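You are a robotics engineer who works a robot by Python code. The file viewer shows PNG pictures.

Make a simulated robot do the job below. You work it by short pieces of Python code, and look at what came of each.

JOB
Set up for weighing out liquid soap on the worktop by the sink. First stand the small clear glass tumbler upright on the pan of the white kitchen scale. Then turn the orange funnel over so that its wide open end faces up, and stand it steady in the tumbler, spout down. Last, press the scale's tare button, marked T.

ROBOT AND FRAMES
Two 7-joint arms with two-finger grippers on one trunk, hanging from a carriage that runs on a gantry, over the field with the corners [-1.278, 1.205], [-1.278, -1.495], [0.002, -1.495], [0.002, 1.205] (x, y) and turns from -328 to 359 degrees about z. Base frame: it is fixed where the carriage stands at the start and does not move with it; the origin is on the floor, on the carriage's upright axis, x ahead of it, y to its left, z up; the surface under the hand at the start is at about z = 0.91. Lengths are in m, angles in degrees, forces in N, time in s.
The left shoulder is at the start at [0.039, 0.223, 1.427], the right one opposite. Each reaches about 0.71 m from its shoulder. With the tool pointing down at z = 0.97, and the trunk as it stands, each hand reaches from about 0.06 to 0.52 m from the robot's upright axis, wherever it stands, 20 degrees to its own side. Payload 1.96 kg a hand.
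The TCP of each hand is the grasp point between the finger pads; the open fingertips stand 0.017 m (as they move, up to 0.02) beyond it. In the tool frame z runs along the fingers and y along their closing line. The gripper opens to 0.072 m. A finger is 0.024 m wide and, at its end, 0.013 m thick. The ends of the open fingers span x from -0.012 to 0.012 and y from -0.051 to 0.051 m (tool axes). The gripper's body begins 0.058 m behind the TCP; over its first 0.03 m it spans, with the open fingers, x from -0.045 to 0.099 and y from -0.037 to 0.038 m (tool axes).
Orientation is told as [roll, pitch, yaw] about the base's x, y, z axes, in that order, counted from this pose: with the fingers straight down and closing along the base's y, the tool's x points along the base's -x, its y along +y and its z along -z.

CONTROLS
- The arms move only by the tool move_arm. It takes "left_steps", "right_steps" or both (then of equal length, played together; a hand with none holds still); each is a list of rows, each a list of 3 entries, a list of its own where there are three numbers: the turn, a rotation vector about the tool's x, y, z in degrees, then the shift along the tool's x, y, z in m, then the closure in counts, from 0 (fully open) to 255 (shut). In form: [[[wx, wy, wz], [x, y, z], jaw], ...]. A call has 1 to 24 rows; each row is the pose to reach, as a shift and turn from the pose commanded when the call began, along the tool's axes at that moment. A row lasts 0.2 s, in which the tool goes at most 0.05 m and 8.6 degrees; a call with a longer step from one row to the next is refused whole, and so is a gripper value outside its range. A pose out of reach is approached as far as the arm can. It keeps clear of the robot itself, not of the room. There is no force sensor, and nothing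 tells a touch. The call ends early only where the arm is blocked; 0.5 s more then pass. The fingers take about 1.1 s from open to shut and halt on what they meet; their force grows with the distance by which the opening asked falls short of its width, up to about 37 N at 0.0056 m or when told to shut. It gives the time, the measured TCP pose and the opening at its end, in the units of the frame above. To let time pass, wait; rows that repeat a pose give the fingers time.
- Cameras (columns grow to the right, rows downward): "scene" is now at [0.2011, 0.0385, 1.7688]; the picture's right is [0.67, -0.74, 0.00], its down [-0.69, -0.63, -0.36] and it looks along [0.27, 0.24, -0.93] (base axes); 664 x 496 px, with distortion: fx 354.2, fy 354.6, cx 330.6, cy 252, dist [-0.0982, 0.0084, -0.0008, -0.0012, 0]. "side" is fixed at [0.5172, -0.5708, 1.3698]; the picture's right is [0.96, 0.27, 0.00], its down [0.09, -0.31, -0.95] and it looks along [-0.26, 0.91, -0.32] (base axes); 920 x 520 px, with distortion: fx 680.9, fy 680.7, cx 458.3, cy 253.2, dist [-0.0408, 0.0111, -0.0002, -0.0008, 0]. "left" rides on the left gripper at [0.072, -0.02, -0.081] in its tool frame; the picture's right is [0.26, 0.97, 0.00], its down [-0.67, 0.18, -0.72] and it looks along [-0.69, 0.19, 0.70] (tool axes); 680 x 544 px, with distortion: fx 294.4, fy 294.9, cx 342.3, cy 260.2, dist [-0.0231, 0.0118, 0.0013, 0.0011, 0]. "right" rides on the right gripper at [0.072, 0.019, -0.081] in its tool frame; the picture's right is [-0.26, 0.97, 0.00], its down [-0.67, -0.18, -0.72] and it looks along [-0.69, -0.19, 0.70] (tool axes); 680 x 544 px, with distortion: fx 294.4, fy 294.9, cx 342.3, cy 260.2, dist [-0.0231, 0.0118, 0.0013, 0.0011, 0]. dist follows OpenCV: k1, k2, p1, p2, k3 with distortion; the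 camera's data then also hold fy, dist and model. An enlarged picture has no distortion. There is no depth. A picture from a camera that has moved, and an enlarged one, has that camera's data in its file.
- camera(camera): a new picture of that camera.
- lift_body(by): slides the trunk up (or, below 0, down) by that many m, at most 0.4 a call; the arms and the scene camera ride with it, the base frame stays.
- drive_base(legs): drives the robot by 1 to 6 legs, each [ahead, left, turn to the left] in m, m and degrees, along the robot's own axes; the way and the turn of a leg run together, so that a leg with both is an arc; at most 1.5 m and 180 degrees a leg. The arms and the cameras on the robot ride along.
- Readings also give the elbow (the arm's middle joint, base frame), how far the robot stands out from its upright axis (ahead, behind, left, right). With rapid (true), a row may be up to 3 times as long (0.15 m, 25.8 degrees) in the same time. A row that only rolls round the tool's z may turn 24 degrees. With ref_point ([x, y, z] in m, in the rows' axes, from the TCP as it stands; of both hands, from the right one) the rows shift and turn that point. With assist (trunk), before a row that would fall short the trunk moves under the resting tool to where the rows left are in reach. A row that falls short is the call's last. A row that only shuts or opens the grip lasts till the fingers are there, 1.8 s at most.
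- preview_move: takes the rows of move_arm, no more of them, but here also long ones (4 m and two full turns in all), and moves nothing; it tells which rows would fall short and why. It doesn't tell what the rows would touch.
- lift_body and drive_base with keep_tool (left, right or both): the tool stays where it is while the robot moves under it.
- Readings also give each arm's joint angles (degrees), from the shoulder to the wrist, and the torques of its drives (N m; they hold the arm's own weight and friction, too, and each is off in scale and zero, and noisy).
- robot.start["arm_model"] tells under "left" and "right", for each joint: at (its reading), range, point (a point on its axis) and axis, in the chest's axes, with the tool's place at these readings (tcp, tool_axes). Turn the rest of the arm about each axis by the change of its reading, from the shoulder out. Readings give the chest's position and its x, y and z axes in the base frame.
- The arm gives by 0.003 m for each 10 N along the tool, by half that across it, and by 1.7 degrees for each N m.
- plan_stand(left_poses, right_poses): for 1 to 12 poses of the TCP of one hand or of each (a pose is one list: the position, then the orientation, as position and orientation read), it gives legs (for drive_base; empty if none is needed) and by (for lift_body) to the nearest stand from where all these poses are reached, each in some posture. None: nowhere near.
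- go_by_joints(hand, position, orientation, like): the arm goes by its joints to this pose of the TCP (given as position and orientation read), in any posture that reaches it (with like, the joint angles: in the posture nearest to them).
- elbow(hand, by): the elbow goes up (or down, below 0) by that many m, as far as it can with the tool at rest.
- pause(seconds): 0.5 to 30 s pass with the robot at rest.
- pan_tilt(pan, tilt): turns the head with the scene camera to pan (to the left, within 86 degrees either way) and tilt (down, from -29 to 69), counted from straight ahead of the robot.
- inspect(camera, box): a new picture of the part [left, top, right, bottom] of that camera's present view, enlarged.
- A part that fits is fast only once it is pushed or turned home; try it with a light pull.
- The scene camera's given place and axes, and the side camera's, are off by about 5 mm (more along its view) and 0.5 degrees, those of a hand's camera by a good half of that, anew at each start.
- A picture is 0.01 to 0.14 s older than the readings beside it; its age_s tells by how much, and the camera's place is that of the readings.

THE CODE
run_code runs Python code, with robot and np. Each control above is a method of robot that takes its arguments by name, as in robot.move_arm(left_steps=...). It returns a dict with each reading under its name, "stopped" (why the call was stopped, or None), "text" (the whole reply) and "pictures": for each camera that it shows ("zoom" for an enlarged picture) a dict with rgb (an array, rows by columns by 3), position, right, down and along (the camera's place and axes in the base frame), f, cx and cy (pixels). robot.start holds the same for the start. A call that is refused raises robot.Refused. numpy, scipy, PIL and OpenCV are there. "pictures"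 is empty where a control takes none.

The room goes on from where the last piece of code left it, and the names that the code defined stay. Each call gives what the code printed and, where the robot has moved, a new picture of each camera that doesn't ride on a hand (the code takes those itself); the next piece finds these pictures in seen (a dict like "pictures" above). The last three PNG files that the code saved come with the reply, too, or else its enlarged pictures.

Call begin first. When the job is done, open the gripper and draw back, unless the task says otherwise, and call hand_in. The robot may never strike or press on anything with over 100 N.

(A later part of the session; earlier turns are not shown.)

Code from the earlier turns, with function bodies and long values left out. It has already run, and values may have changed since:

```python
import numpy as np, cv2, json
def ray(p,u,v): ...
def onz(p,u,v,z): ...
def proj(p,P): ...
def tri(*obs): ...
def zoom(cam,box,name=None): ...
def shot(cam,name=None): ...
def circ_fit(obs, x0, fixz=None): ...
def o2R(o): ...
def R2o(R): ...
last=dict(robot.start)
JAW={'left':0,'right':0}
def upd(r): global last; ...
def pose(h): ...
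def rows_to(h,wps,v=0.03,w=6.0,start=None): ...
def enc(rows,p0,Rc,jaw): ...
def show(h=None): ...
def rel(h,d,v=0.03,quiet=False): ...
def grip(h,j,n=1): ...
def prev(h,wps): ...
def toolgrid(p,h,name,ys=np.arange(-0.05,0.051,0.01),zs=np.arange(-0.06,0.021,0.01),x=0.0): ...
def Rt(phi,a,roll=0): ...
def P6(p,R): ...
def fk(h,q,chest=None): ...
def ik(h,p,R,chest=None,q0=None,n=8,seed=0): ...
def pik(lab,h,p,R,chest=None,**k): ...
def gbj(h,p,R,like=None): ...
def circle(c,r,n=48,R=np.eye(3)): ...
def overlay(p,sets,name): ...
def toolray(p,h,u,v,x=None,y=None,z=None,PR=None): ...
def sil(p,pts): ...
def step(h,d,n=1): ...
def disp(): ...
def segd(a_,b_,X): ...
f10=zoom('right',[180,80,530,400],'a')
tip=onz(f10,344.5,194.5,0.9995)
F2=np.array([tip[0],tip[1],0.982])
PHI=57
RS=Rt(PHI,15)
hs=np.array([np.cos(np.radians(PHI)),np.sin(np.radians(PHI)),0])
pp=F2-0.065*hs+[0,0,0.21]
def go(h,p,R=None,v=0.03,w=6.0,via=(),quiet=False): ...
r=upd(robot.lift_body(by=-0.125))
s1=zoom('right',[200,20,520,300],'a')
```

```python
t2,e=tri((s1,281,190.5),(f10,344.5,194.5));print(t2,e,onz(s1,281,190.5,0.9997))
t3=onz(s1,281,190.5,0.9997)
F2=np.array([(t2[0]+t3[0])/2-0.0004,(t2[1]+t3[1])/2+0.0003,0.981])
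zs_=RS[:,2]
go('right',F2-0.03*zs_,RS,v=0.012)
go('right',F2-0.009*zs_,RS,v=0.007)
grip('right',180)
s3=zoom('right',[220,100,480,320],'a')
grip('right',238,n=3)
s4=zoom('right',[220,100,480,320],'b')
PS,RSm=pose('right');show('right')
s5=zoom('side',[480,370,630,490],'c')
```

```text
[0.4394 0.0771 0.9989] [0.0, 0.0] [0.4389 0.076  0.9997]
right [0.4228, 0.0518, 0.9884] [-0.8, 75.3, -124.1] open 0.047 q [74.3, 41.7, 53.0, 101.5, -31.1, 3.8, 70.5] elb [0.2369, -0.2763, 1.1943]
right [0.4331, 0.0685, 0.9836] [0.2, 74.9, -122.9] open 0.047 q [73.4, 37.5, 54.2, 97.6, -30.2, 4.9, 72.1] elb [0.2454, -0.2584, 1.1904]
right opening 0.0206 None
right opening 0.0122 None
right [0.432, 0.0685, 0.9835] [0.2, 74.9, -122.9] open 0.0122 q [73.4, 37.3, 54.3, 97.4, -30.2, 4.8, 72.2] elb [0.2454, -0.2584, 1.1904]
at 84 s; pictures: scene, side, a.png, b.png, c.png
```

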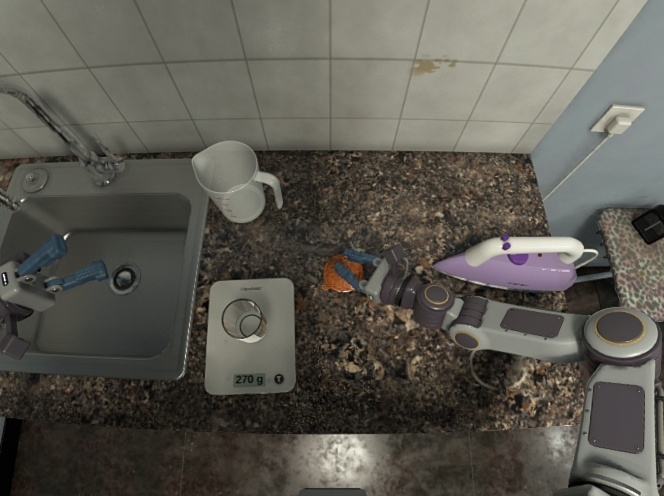

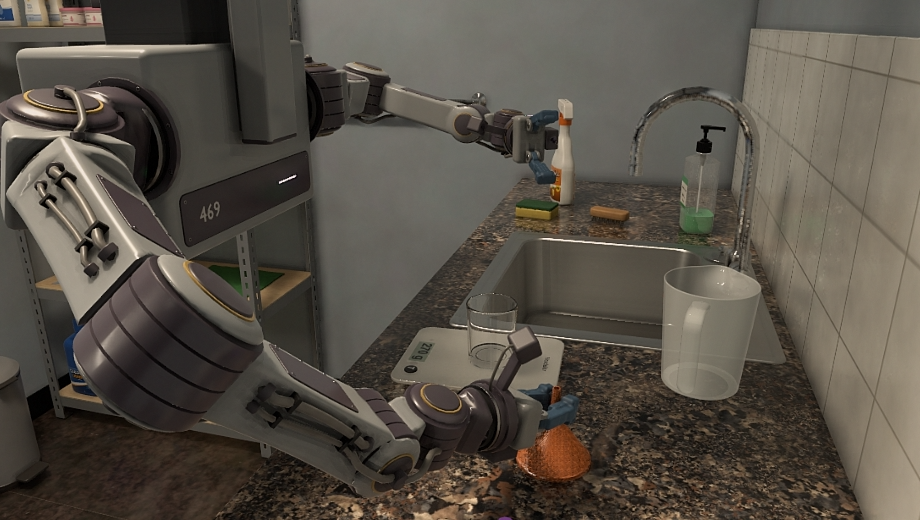

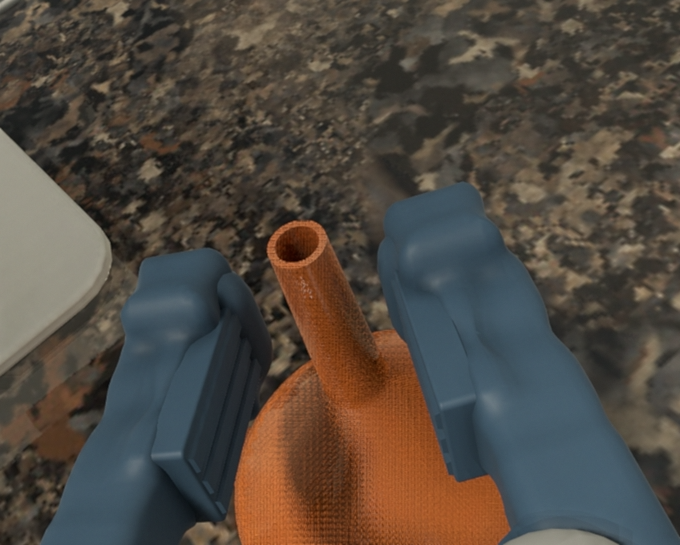

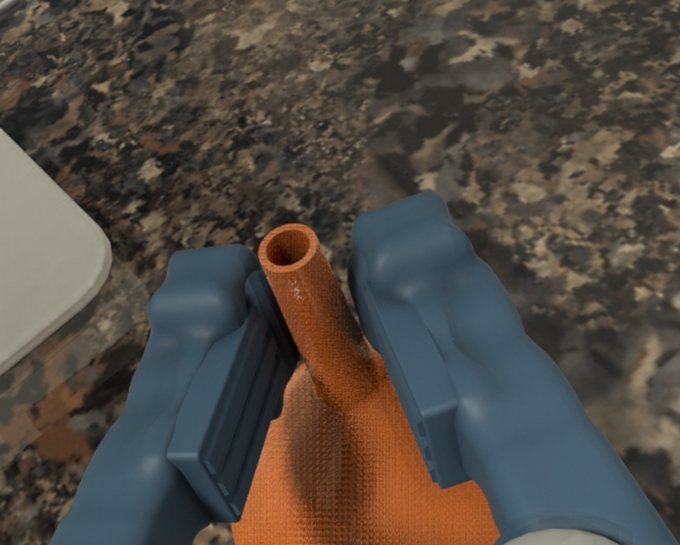

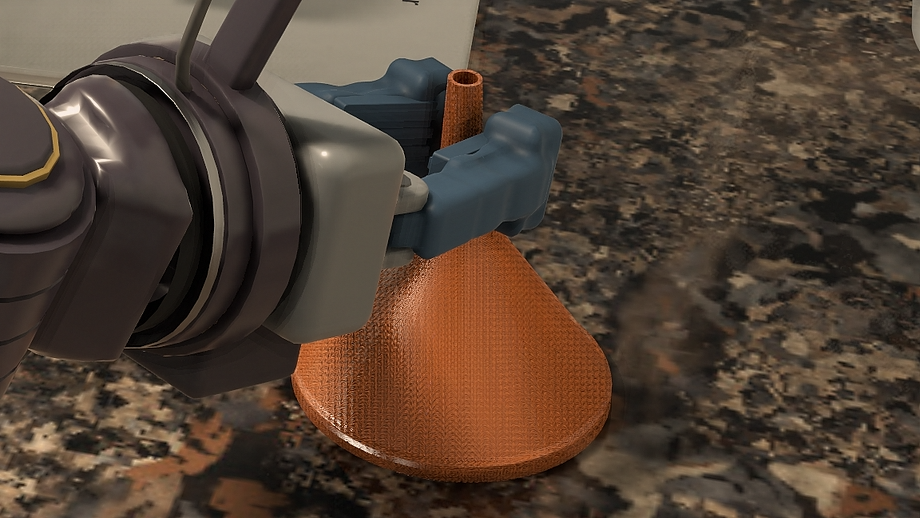

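```python
cF=RSm.T@(np.array([0.4388,0.0768,0.910])-PS); nF=RSm.T@np.array([0,0,-1.]); tF=RSm.T@np.array([np.cos(np.radians(128)),np.sin(np.radians(128)),0])
go('right',PS+[0,0,0.02],RS,v=0.007)
s6=zoom('right',[220,100,480,320],'a')
PH=np.array([0.395,0.065,1.10])
go('right',PH,Rt(76,5),v=0.02,w=4)
prev('right',[(PH,Rt(76,5,-60)),(PH,Rt(76,5,-120)),(PH,Rt(76,5,-179)),(PH,Rt(76,-15,-180))])
```

```text
right [0.4339, 0.0686, 1.0025] [0.4, 74.9, -122.4] open 0.0122 q [76.9, 39.3, 54.3, 101.3, -27.9, 5.8, 73.0] elb [0.2467, -0.2673, 1.1997]
right [0.3947, 0.0665, 1.1012] [-1.5, 84.8, -105.7] open 0.0122 q [89.2, 48.4, 53.5, 110.4, -25.9, -16.0, 75.4] elb [0.2256, -0.3004, 1.2459]
right hand would fall short: row 4 (row 4: joint 3, 7 at its end (1 is at the shoulder); short by 0.001 m and 42.0 degrees; another posture of the arm reaches the last pose; with assist the robot looks for a place from which the rows are in reach)
at 86 s; pictures: scene, side, a.png
```

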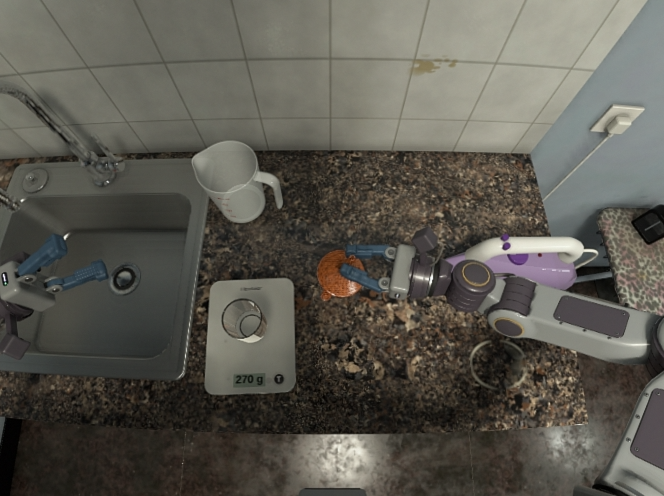

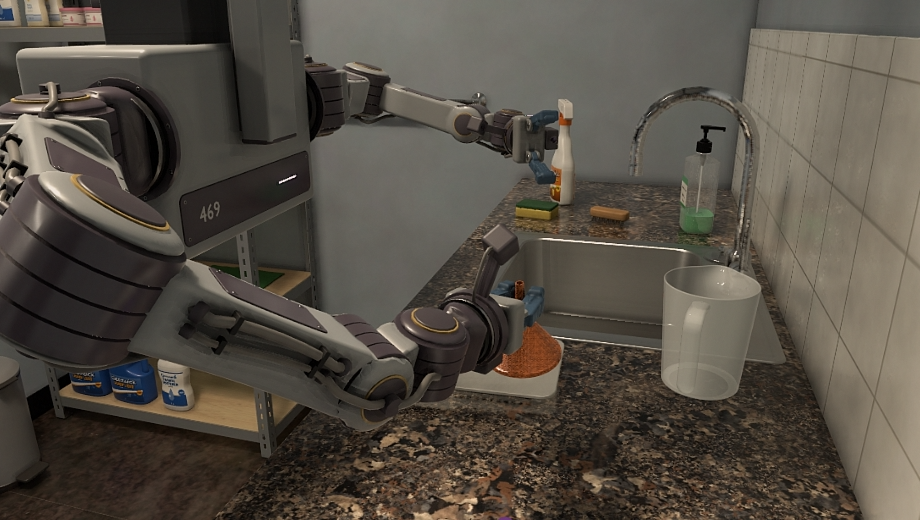

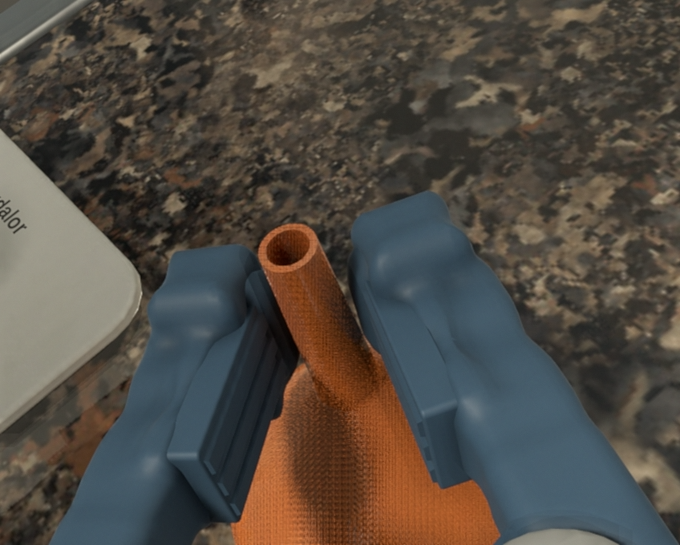

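```python
for rl in (-45,-90,-135,-180):
    go('right',PH,Rt(76,5,rl),w=8)
    if last['right_elbow'][2]<1.12: print('elbow low');break
s7=zoom('right',[220,100,480,320],'a')
```

```text
right [0.3943, 0.0629, 1.0995] [83.1, 45.0, -18.8] open 0.0122 q [92.8, 46.7, 47.7, 109.9, -30.8, -16.0, 32.4] elb [0.2309, -0.2968, 1.2535]
right [0.3944, 0.0663, 1.1007] [85.0, 0.0, -14.0] open 0.0122 q [97.0, 43.0, 40.8, 109.2, -36.7, -14.5, -10.0] elb [0.2421, -0.2833, 1.2705]
right [0.3953, 0.0643, 1.0989] [83.1, -44.8, -8.9] open 0.0122 q [100.6, 39.4, 33.6, 108.4, -43.3, -13.6, -52.4] elb [0.2497, -0.275, 1.2817]
right [0.3945, 0.0637, 1.1015] [-1.4, -85.0, 77.3] open 0.0122 q [103.3, 36.0, 28.1, 108.3, -48.7, -11.4, -95.4] elb [0.2569, -0.2619, 1.2908]
at 94 s; pictures: scene, side, a.png
```

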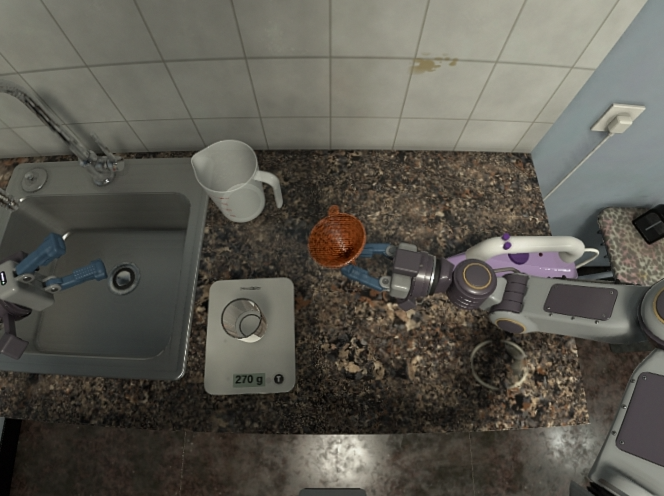

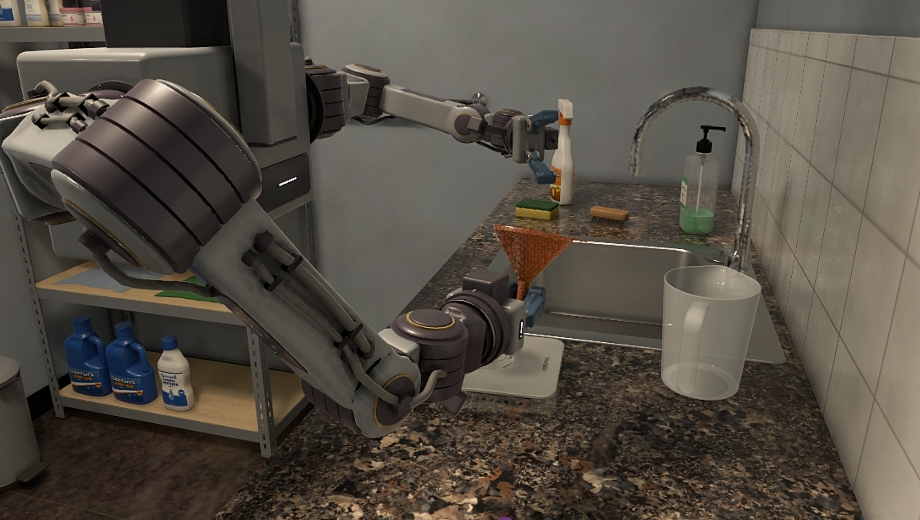

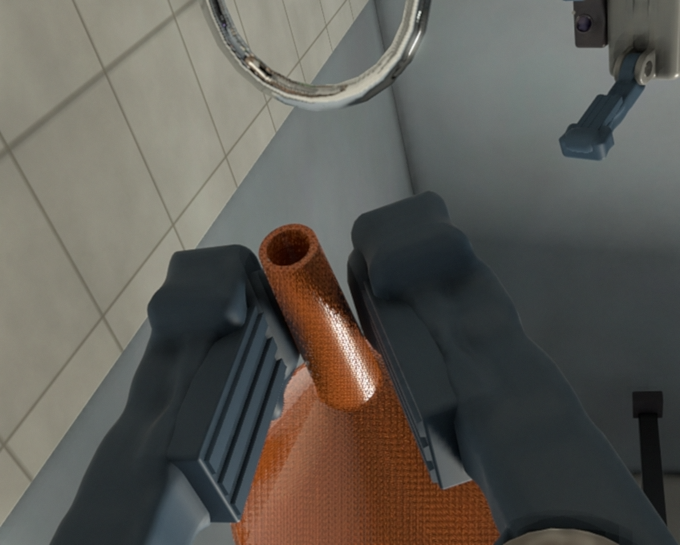

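```python
def funnelR():
    P,R=pose('right');return P+R@cF,R@nF,R@tF
c,n,t=funnelR();print(c,n,t)
def fpts(c,n,t):
    b=np.cross(n,t);M=np.stack([t,b,n],1)
    tab=np.array([[0.0407,0.008,0],[0.0477,0.008,0],[0.0534,0.0057,0],[0.0557,0,0],[0.0534,-0.0057,0],[0.0477,-0.008,0],[0.0407,-0.008,0]])
    return np.vstack([circle(c,0.0414,48,M),c+tab@M.T,[c-0.0895*n]])
u,v=proj(seen['side'],c+0.02*t-0.02*n)[0];boxS=[int(u-85),int(v-50),int(u+85),int(v+50)]
a=zoom('side',boxS);overlay(a,[(fpts(c,n,t),(0,255,0))],'a')
u,v=proj(seen['scene'],c+0.02*t)[0];boxC=[int(u-70),int(v-52),int(u+70),int(v+52)]
b=zoom('scene',boxC);overlay(b,[(fpts(c,n,t),(0,255,0))],'b')
RLg=np.stack([-t,-n,np.cross(t,n)],1);print(R2o(RLg),RLg[:,2])
B=c+0.053*t-0.001*n
pik('tang','left',B-0.011*RLg[:,2],RLg,n=3,q0=[72,55,62,84,-33,-60,-12])
pik('tang pre','left',B-0.07*RLg[:,2],RLg,n=3,q0=[72,55,62,84,-33,-60,-12])
```

```text
[0.4019 0.0982 1.1669] [0.0826 0.3336 0.9391] [ 0.9918  0.0644 -0.1101]
[-109.117     6.3235    3.7155] [ 0.0972 -0.9405  0.3255]
tang 
    m44 [69, 34, 78, 81, -40, -40, 5] elb [0.25 0.45 1.18]
tang pre 
    m43 [65, 41, 81, 80, -41, -49, 6] elb [0.23 0.47 1.17]
at 94 s; pictures: a.png, b.png
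```

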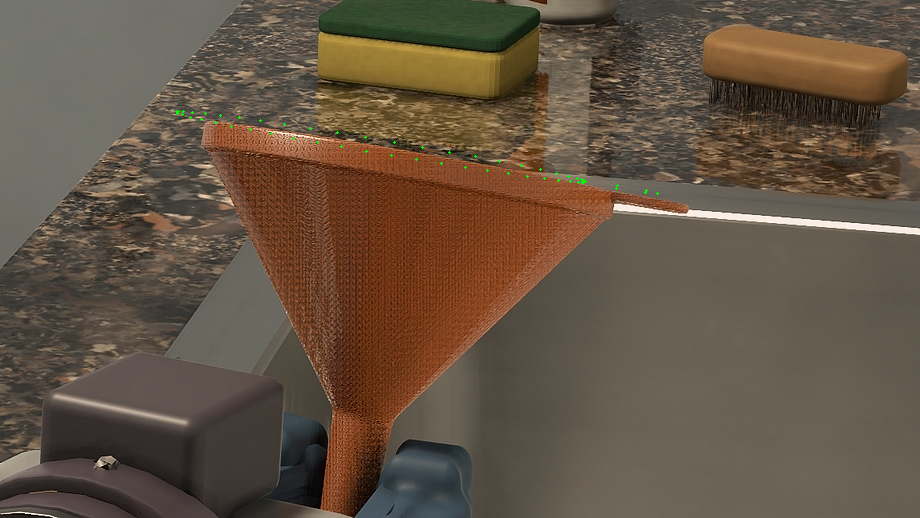

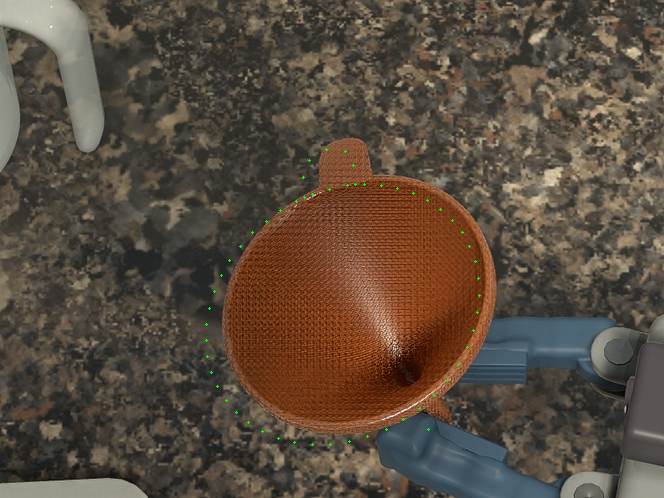

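```python
grip('left',165)
zl=RLg[:,2]
go('left',B-0.08*zl,RLg,v=0.022,w=4)
a=zoom('side',[520,195,690,295],'a')
l1=shot('left','b')
```

```text
left opening 0.0256 None
left [0.4463, 0.1776, 1.1348] [-109.2, 6.4, 3.5] open 0.0256 q [67.9, 40.1, 72.8, 77.4, -51.9, -47.8, 13.3] elb [0.2352, 0.4714, 1.1746]
at 98 s; pictures: scene, side, a.png, b.png
```

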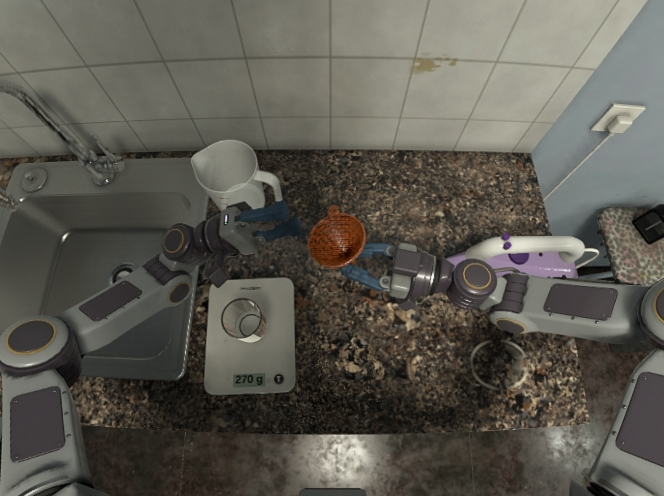

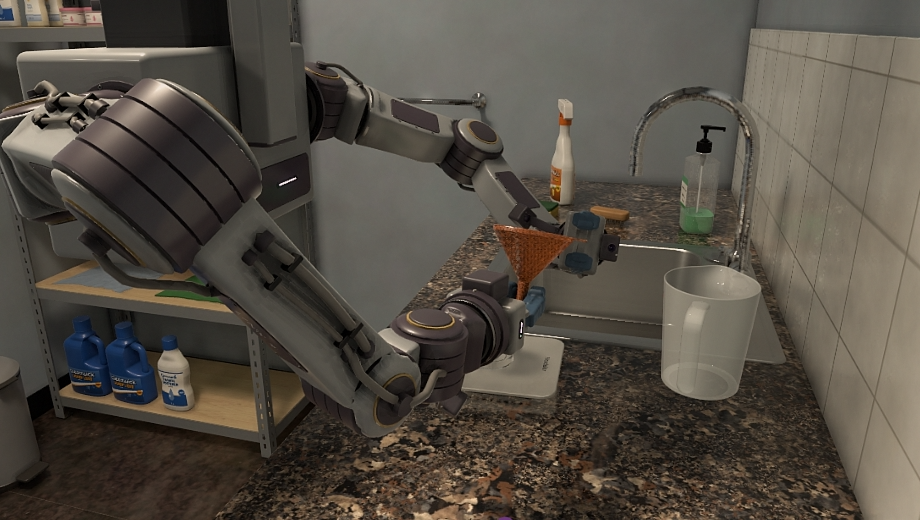

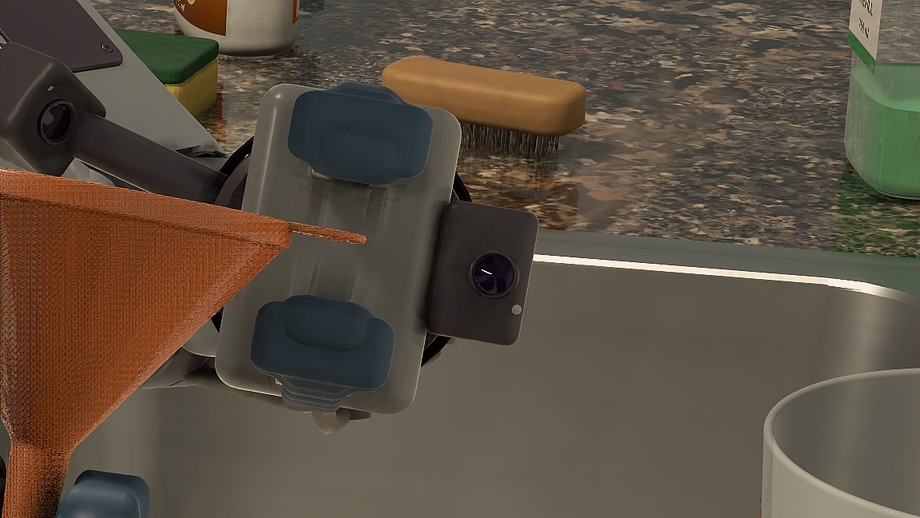

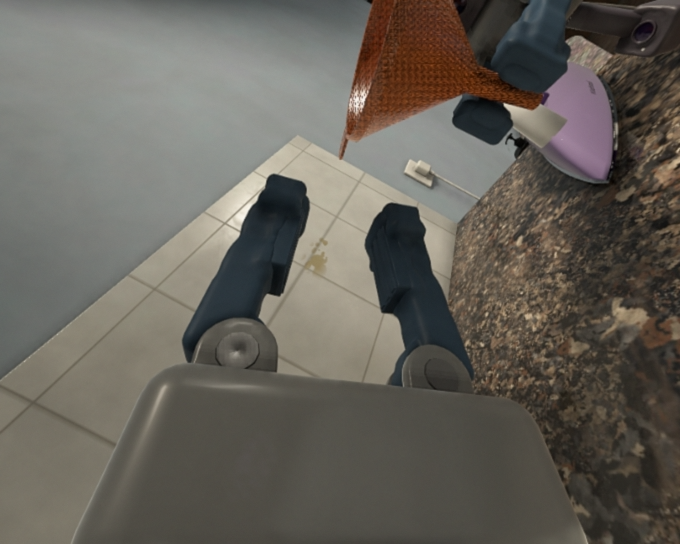

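```python
B=c+0.0555*t-0.001*n
go('left',B-0.035*zl,RLg,v=0.012)
a=zoom('side',[520,195,690,295],'a')
b=zoom('scene',[270,170,390,260],'b')
l2=zoom('left',[230,80,470,290],'c')
```

```text
left [0.4542, 0.1336, 1.149] [-108.7, 6.5, 4.0] open 0.0256 q [71.4, 35.0, 71.4, 78.5, -48.5, -41.1, 10.8] elb [0.2545, 0.4516, 1.1819]
at 99 s; pictures: scene, side, a.png, b.png, c.png
```

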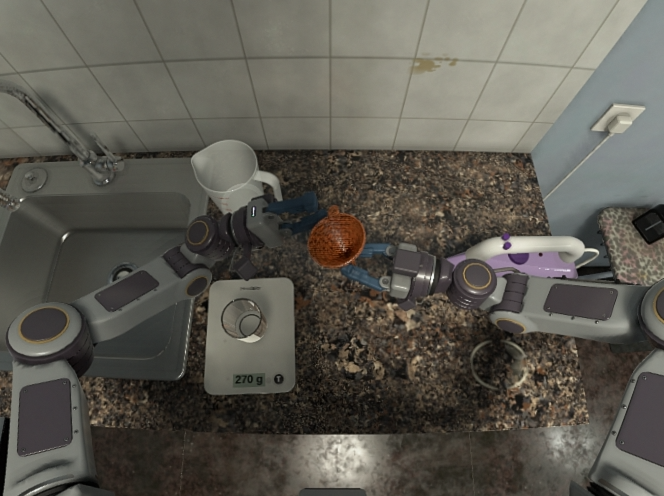

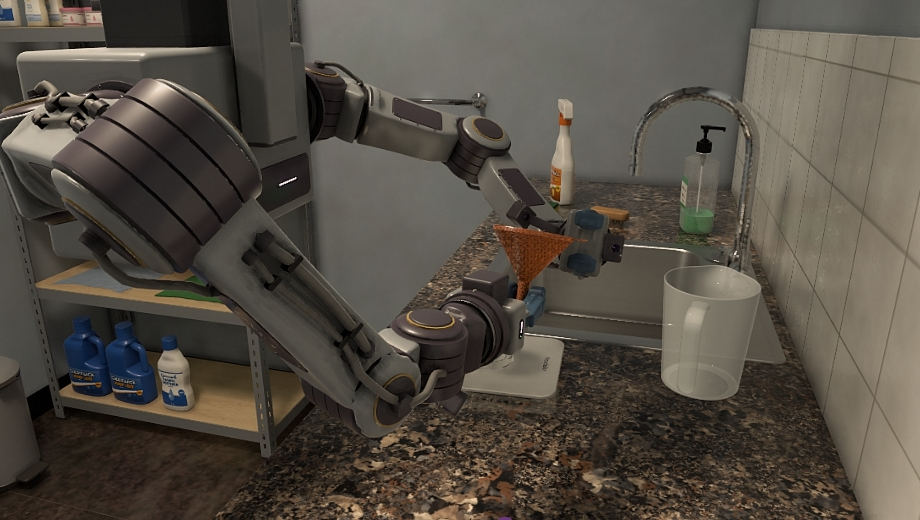

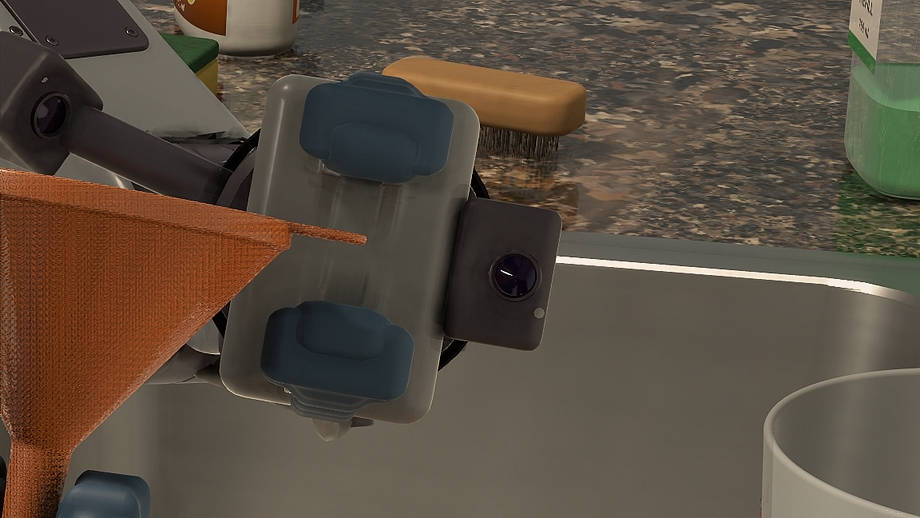

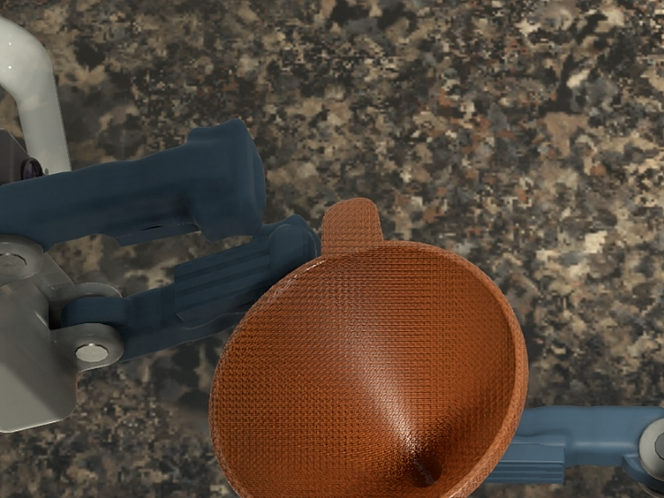

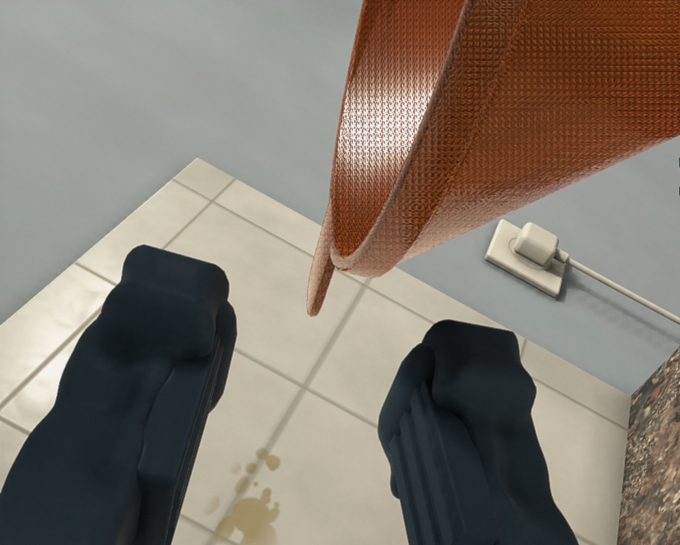

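```python
print('tab end in left tool',toolray(l2,'left',313,316,x=-0.0017),toolray(l2,'left',313,316,y=-0.0008))
print('pivots',toolray(l1,'left',236,351,x=0.010),toolray(l1,'left',441,373,x=0.010))
P,R=pose('left');print('expected',R.T@(c+0.0557*t-P))
print(step('left',0.022*R[:,2]+0.0007*n,4))
a=zoom('side',[520,195,690,295],'a')
b=zoom('scene',[290,180,380,250],'b')
l3=zoom('left',[250,120,440,290],'c')
show('left')
```

```text
tab end in left tool [-0.0017  0.0007  0.0301] [ 0.0044 -0.0008  0.0208]
pivots [ 0.01   -0.0251 -0.0959] [ 0.01    0.0252 -0.0946]
expected [ 0.0006 -0.0009  0.034 ]
[0.4562, 0.1138, 1.1563]
left [0.4562, 0.1138, 1.1563] [-108.7, 6.5, 4.0] open 0.0256 q [72.7, 32.4, 71.4, 78.3, -47.1, -38.6, 10.4] elb [0.2615, 0.4419, 1.1888]
at 100 s; pictures: scene, side, a.png, b.png, c.png
```

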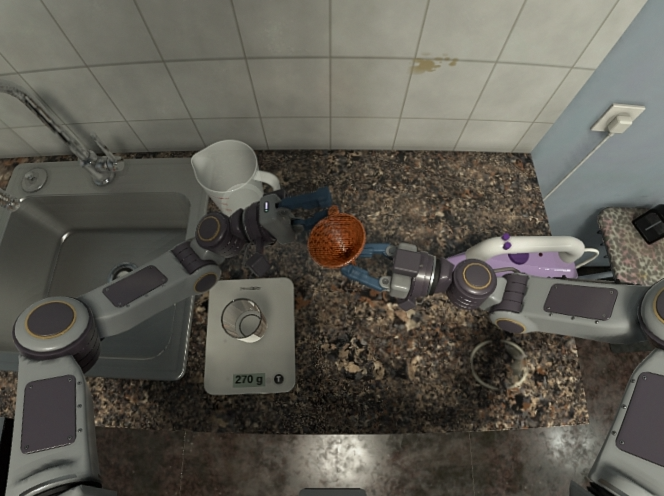

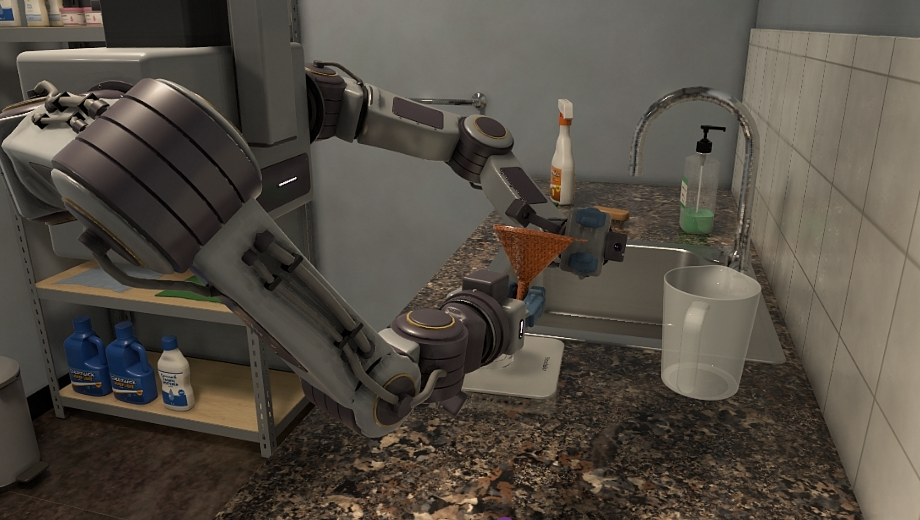

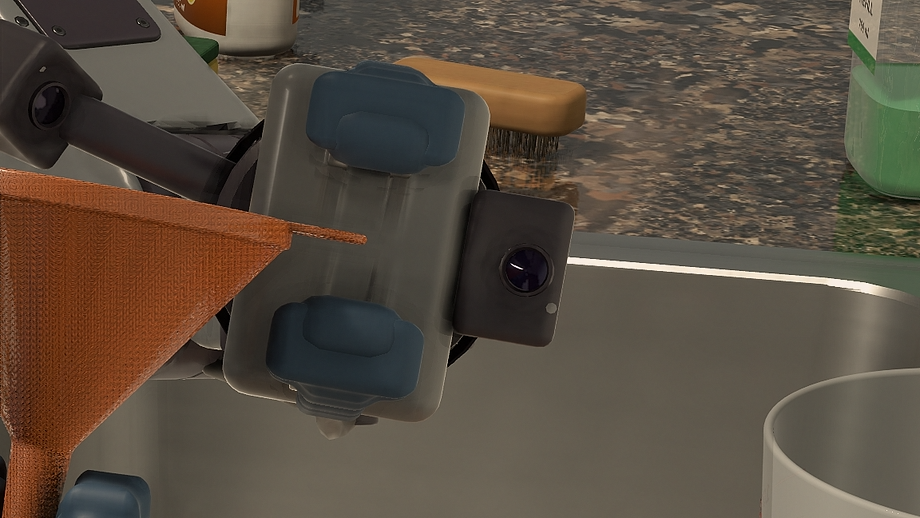

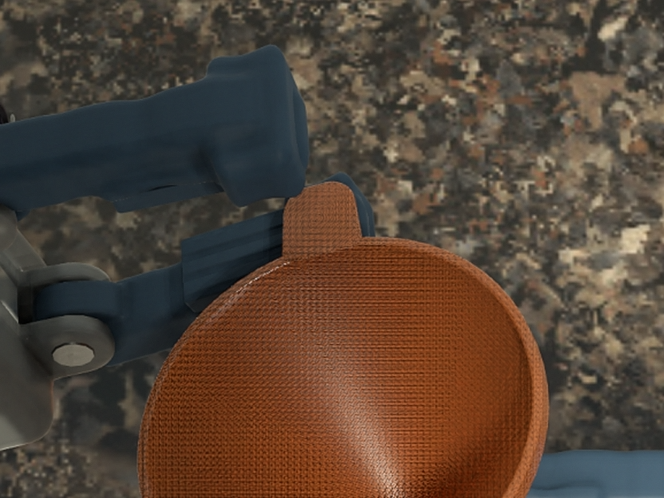

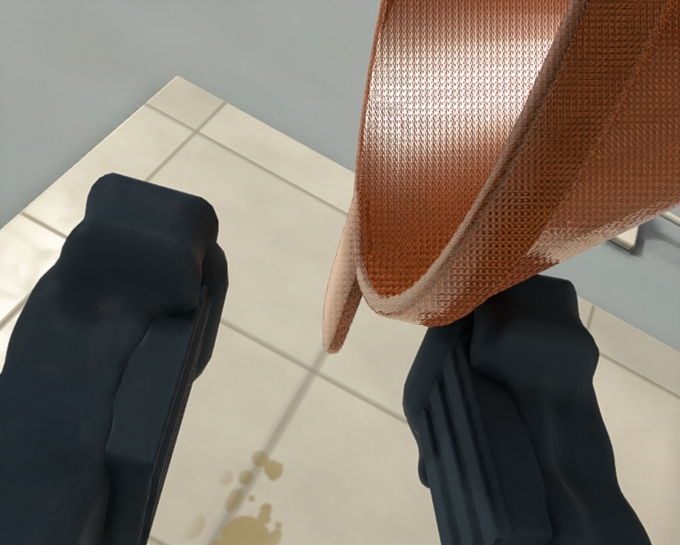

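```python
P,R=pose('left')
print(step('left',0.0035*R[:,2]-0.001*t-0.0006*n,2))
grip('left',222)
a=zoom('side',[530,205,650,273],'a')
b=zoom('scene',[290,180,380,250],'b')
l3=zoom('left',[250,120,440,290],'c')
show('left')
```

```text
[0.4554, 0.1104, 1.1554]
left opening 0.0092 None
left [0.4554, 0.1103, 1.1554] [-108.7, 6.5, 4.0] open 0.0092 q [72.8, 32.0, 71.1, 78.6, -46.9, -37.9, 10.0] elb [0.2605, 0.4373, 1.188]
at 102 s; pictures: scene, side, a.png, b.png, c.png
```

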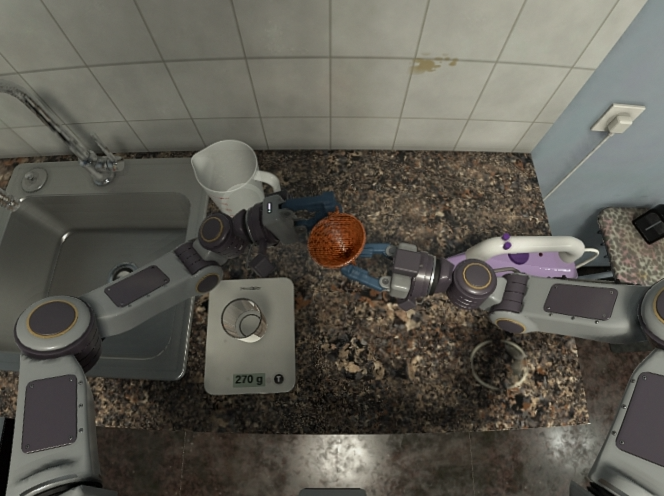

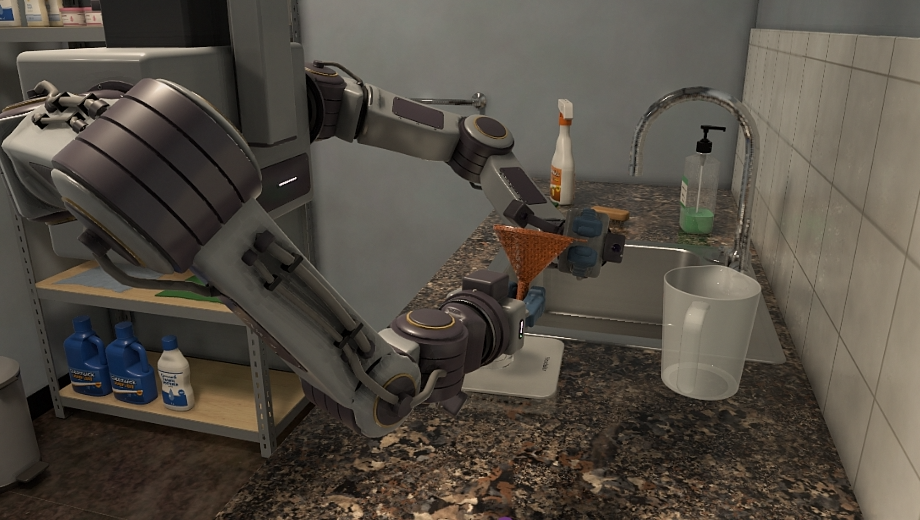

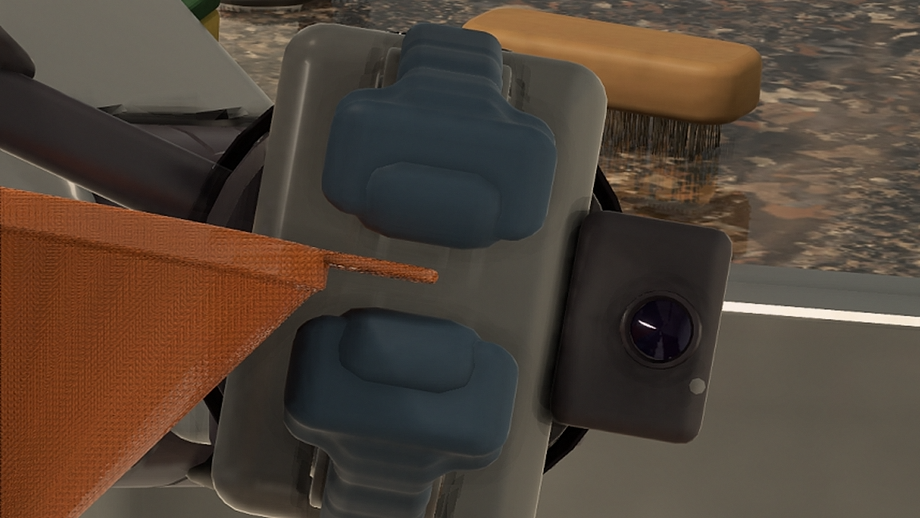

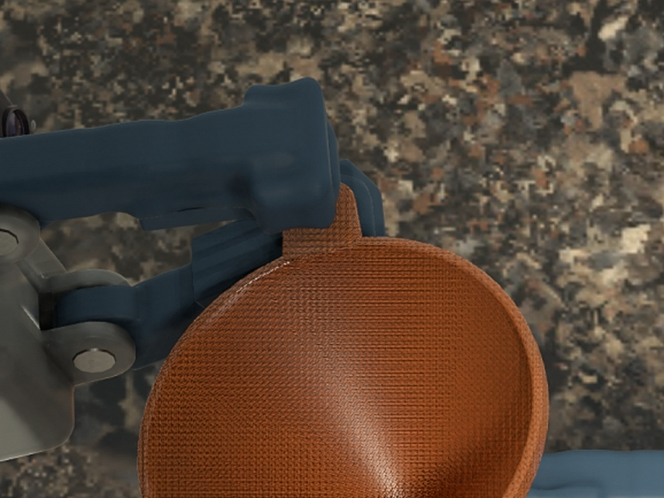

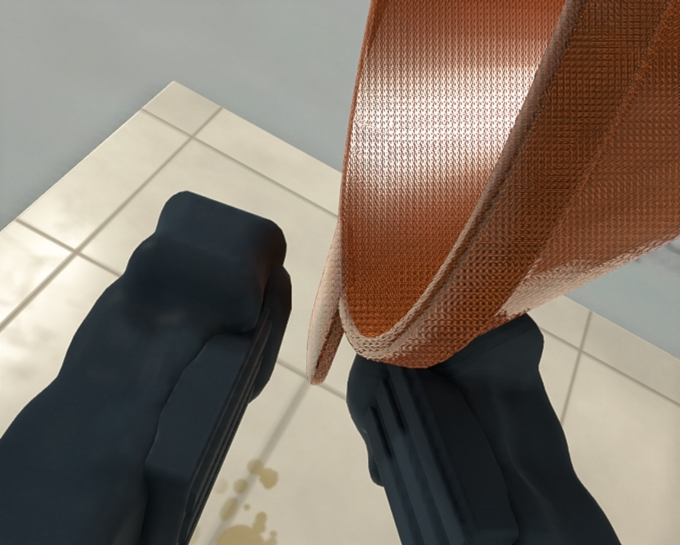

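```python
P,R=pose('left')
print(step('left',0.001*R[:,2]+0.0025*t+0.0005*n,2))
a=zoom('side',[530,205,650,273],'a')
b=zoom('scene',[290,180,380,250],'b')
show('left')
```

```text
[0.457, 0.1095, 1.1568]
left [0.457, 0.1095, 1.1568] [-108.7, 6.5, 4.0] open 0.0092 q [72.8, 31.5, 71.6, 77.7, -46.8, -38.2, 10.4] elb [0.2594, 0.4355, 1.1859]
at 102 s; pictures: scene, side, a.png, b.png
```

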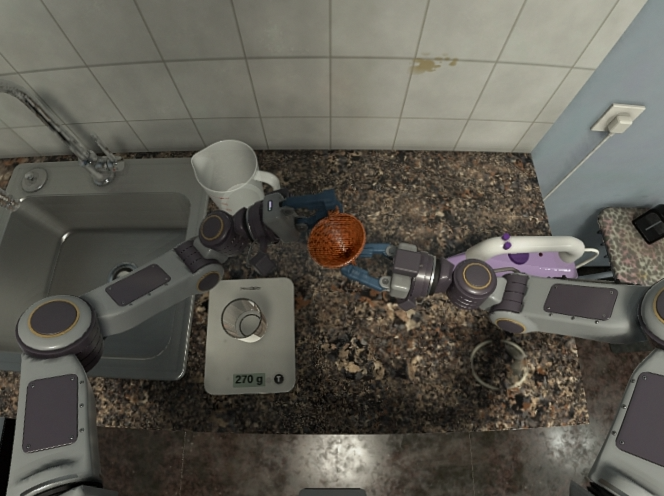

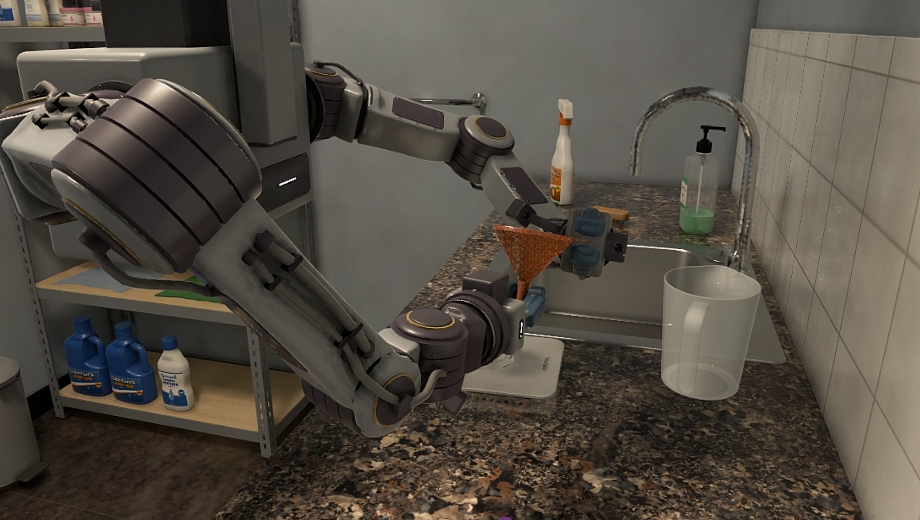

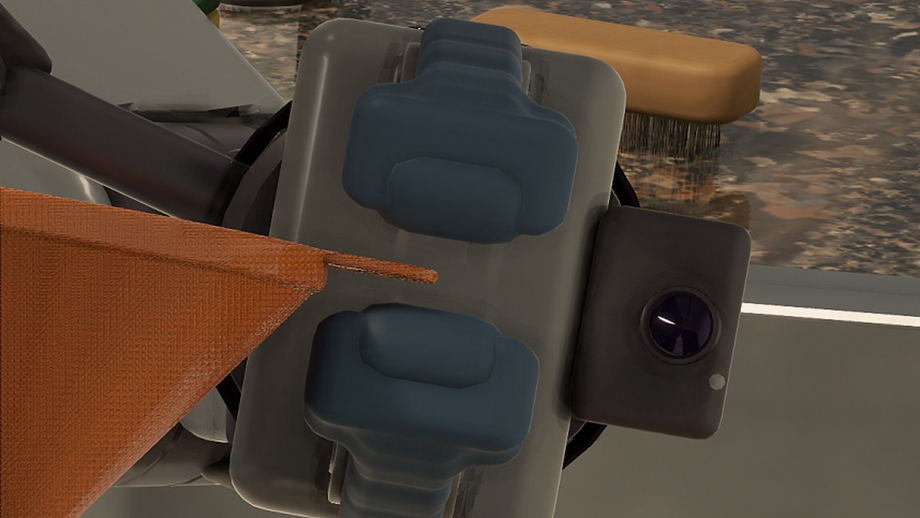

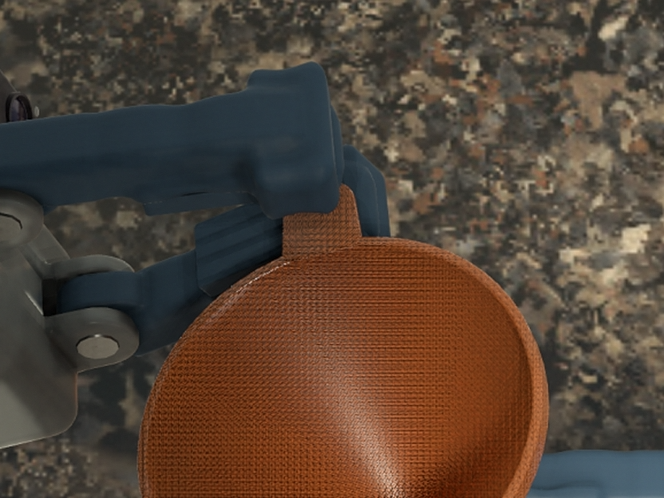

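```python
grip('left',255,n=3)
a=zoom('side',[485,200,645,290],'a')
b=zoom('scene',[290,180,390,280],'b')
l4=zoom('left',[250,120,440,290],'c')
show()
```

```text
left opening 0.002 None
left [0.457, 0.1093, 1.1567] [-108.6, 6.5, 4.0] open 0.002 q [72.8, 31.5, 71.5, 77.7, -46.8, -38.2, 10.4] elb [0.2594, 0.4355, 1.1859]
right [0.3946, 0.064, 1.1017] [-1.9, -84.9, 77.9] open 0.0122 q [103.3, 35.9, 28.2, 108.3, -48.6, -11.4, -95.4] elb [0.2569, -0.2619, 1.2908]
at 104 s; pictures: scene, side, a.png, b.png, c.png
```

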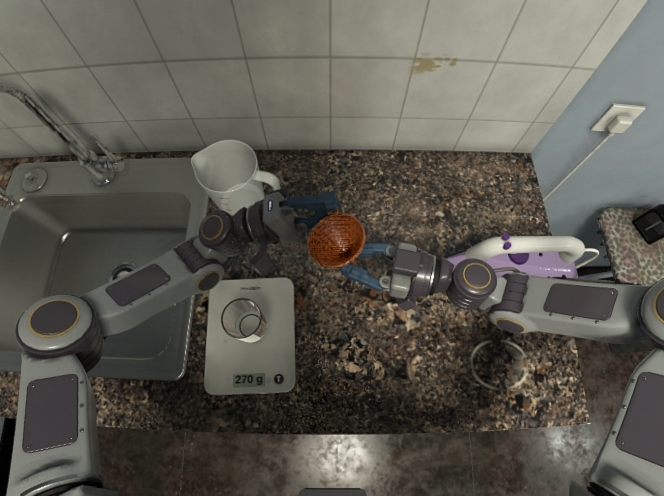

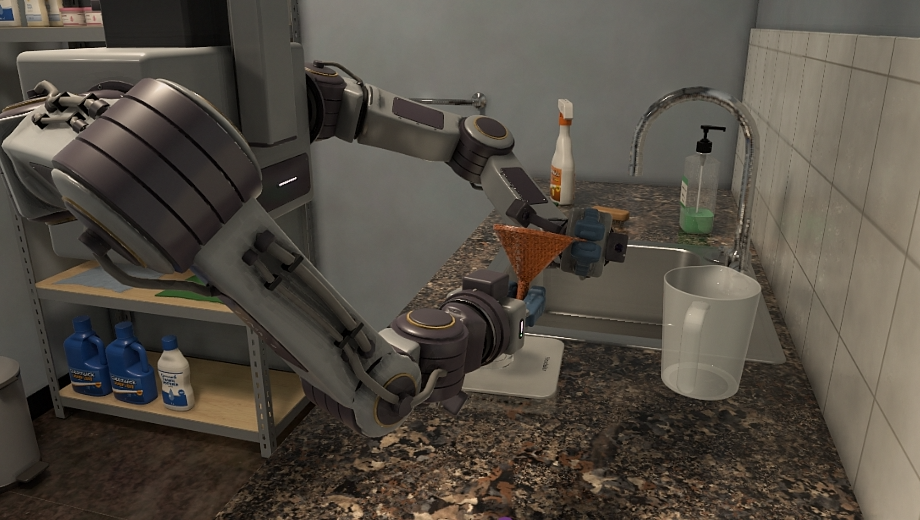

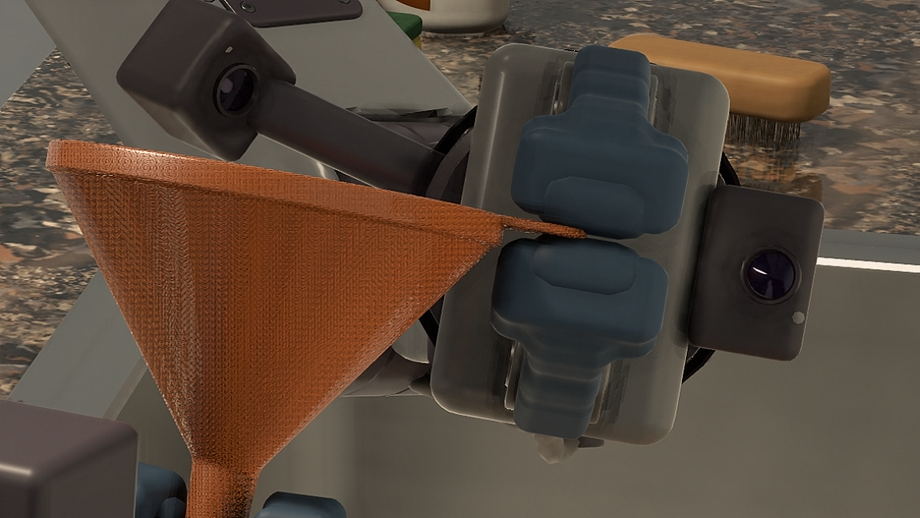

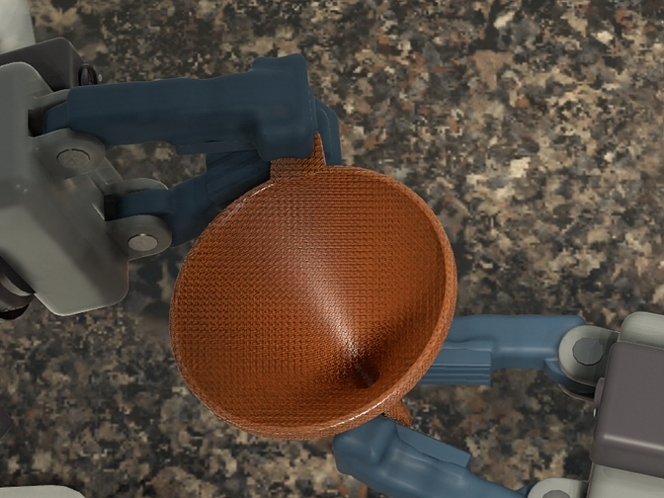

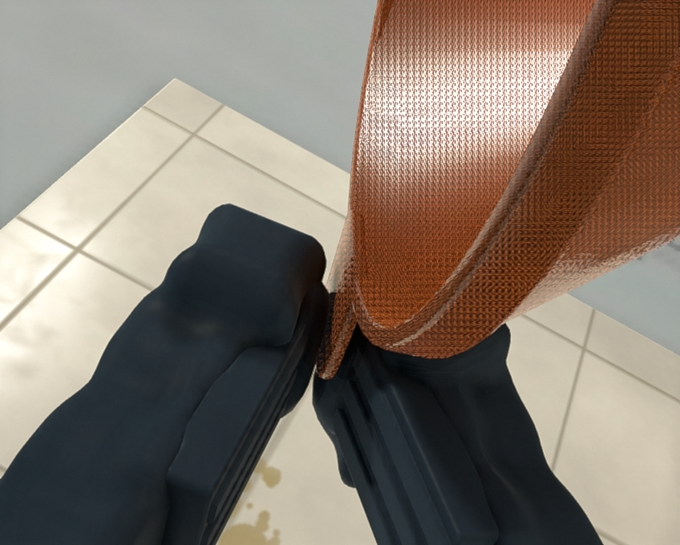

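```python
grip('right',195,n=2)
upd(robot.pause(seconds=2))
a=zoom('side',[470,200,650,330],'a')
s8=zoom('right',[220,100,480,320],'b')
l5=zoom('left',[250,120,440,290],'c')
show()
```

```text
right opening 0.0169 None
left [0.457, 0.1095, 1.1568] [-108.7, 6.4, 4.0] open 0.002 q [72.8, 31.5, 71.6, 77.7, -46.8, -38.3, 10.5] elb [0.2594, 0.4355, 1.1859]
right [0.3955, 0.0648, 1.1013] [-1.9, -84.9, 77.9] open 0.0169 q [103.1, 35.9, 28.2, 108.1, -48.7, -11.5, -95.5] elb [0.2558, -0.2625, 1.2931]
at 107 s; pictures: scene, side, a.png, b.png, c.png
```

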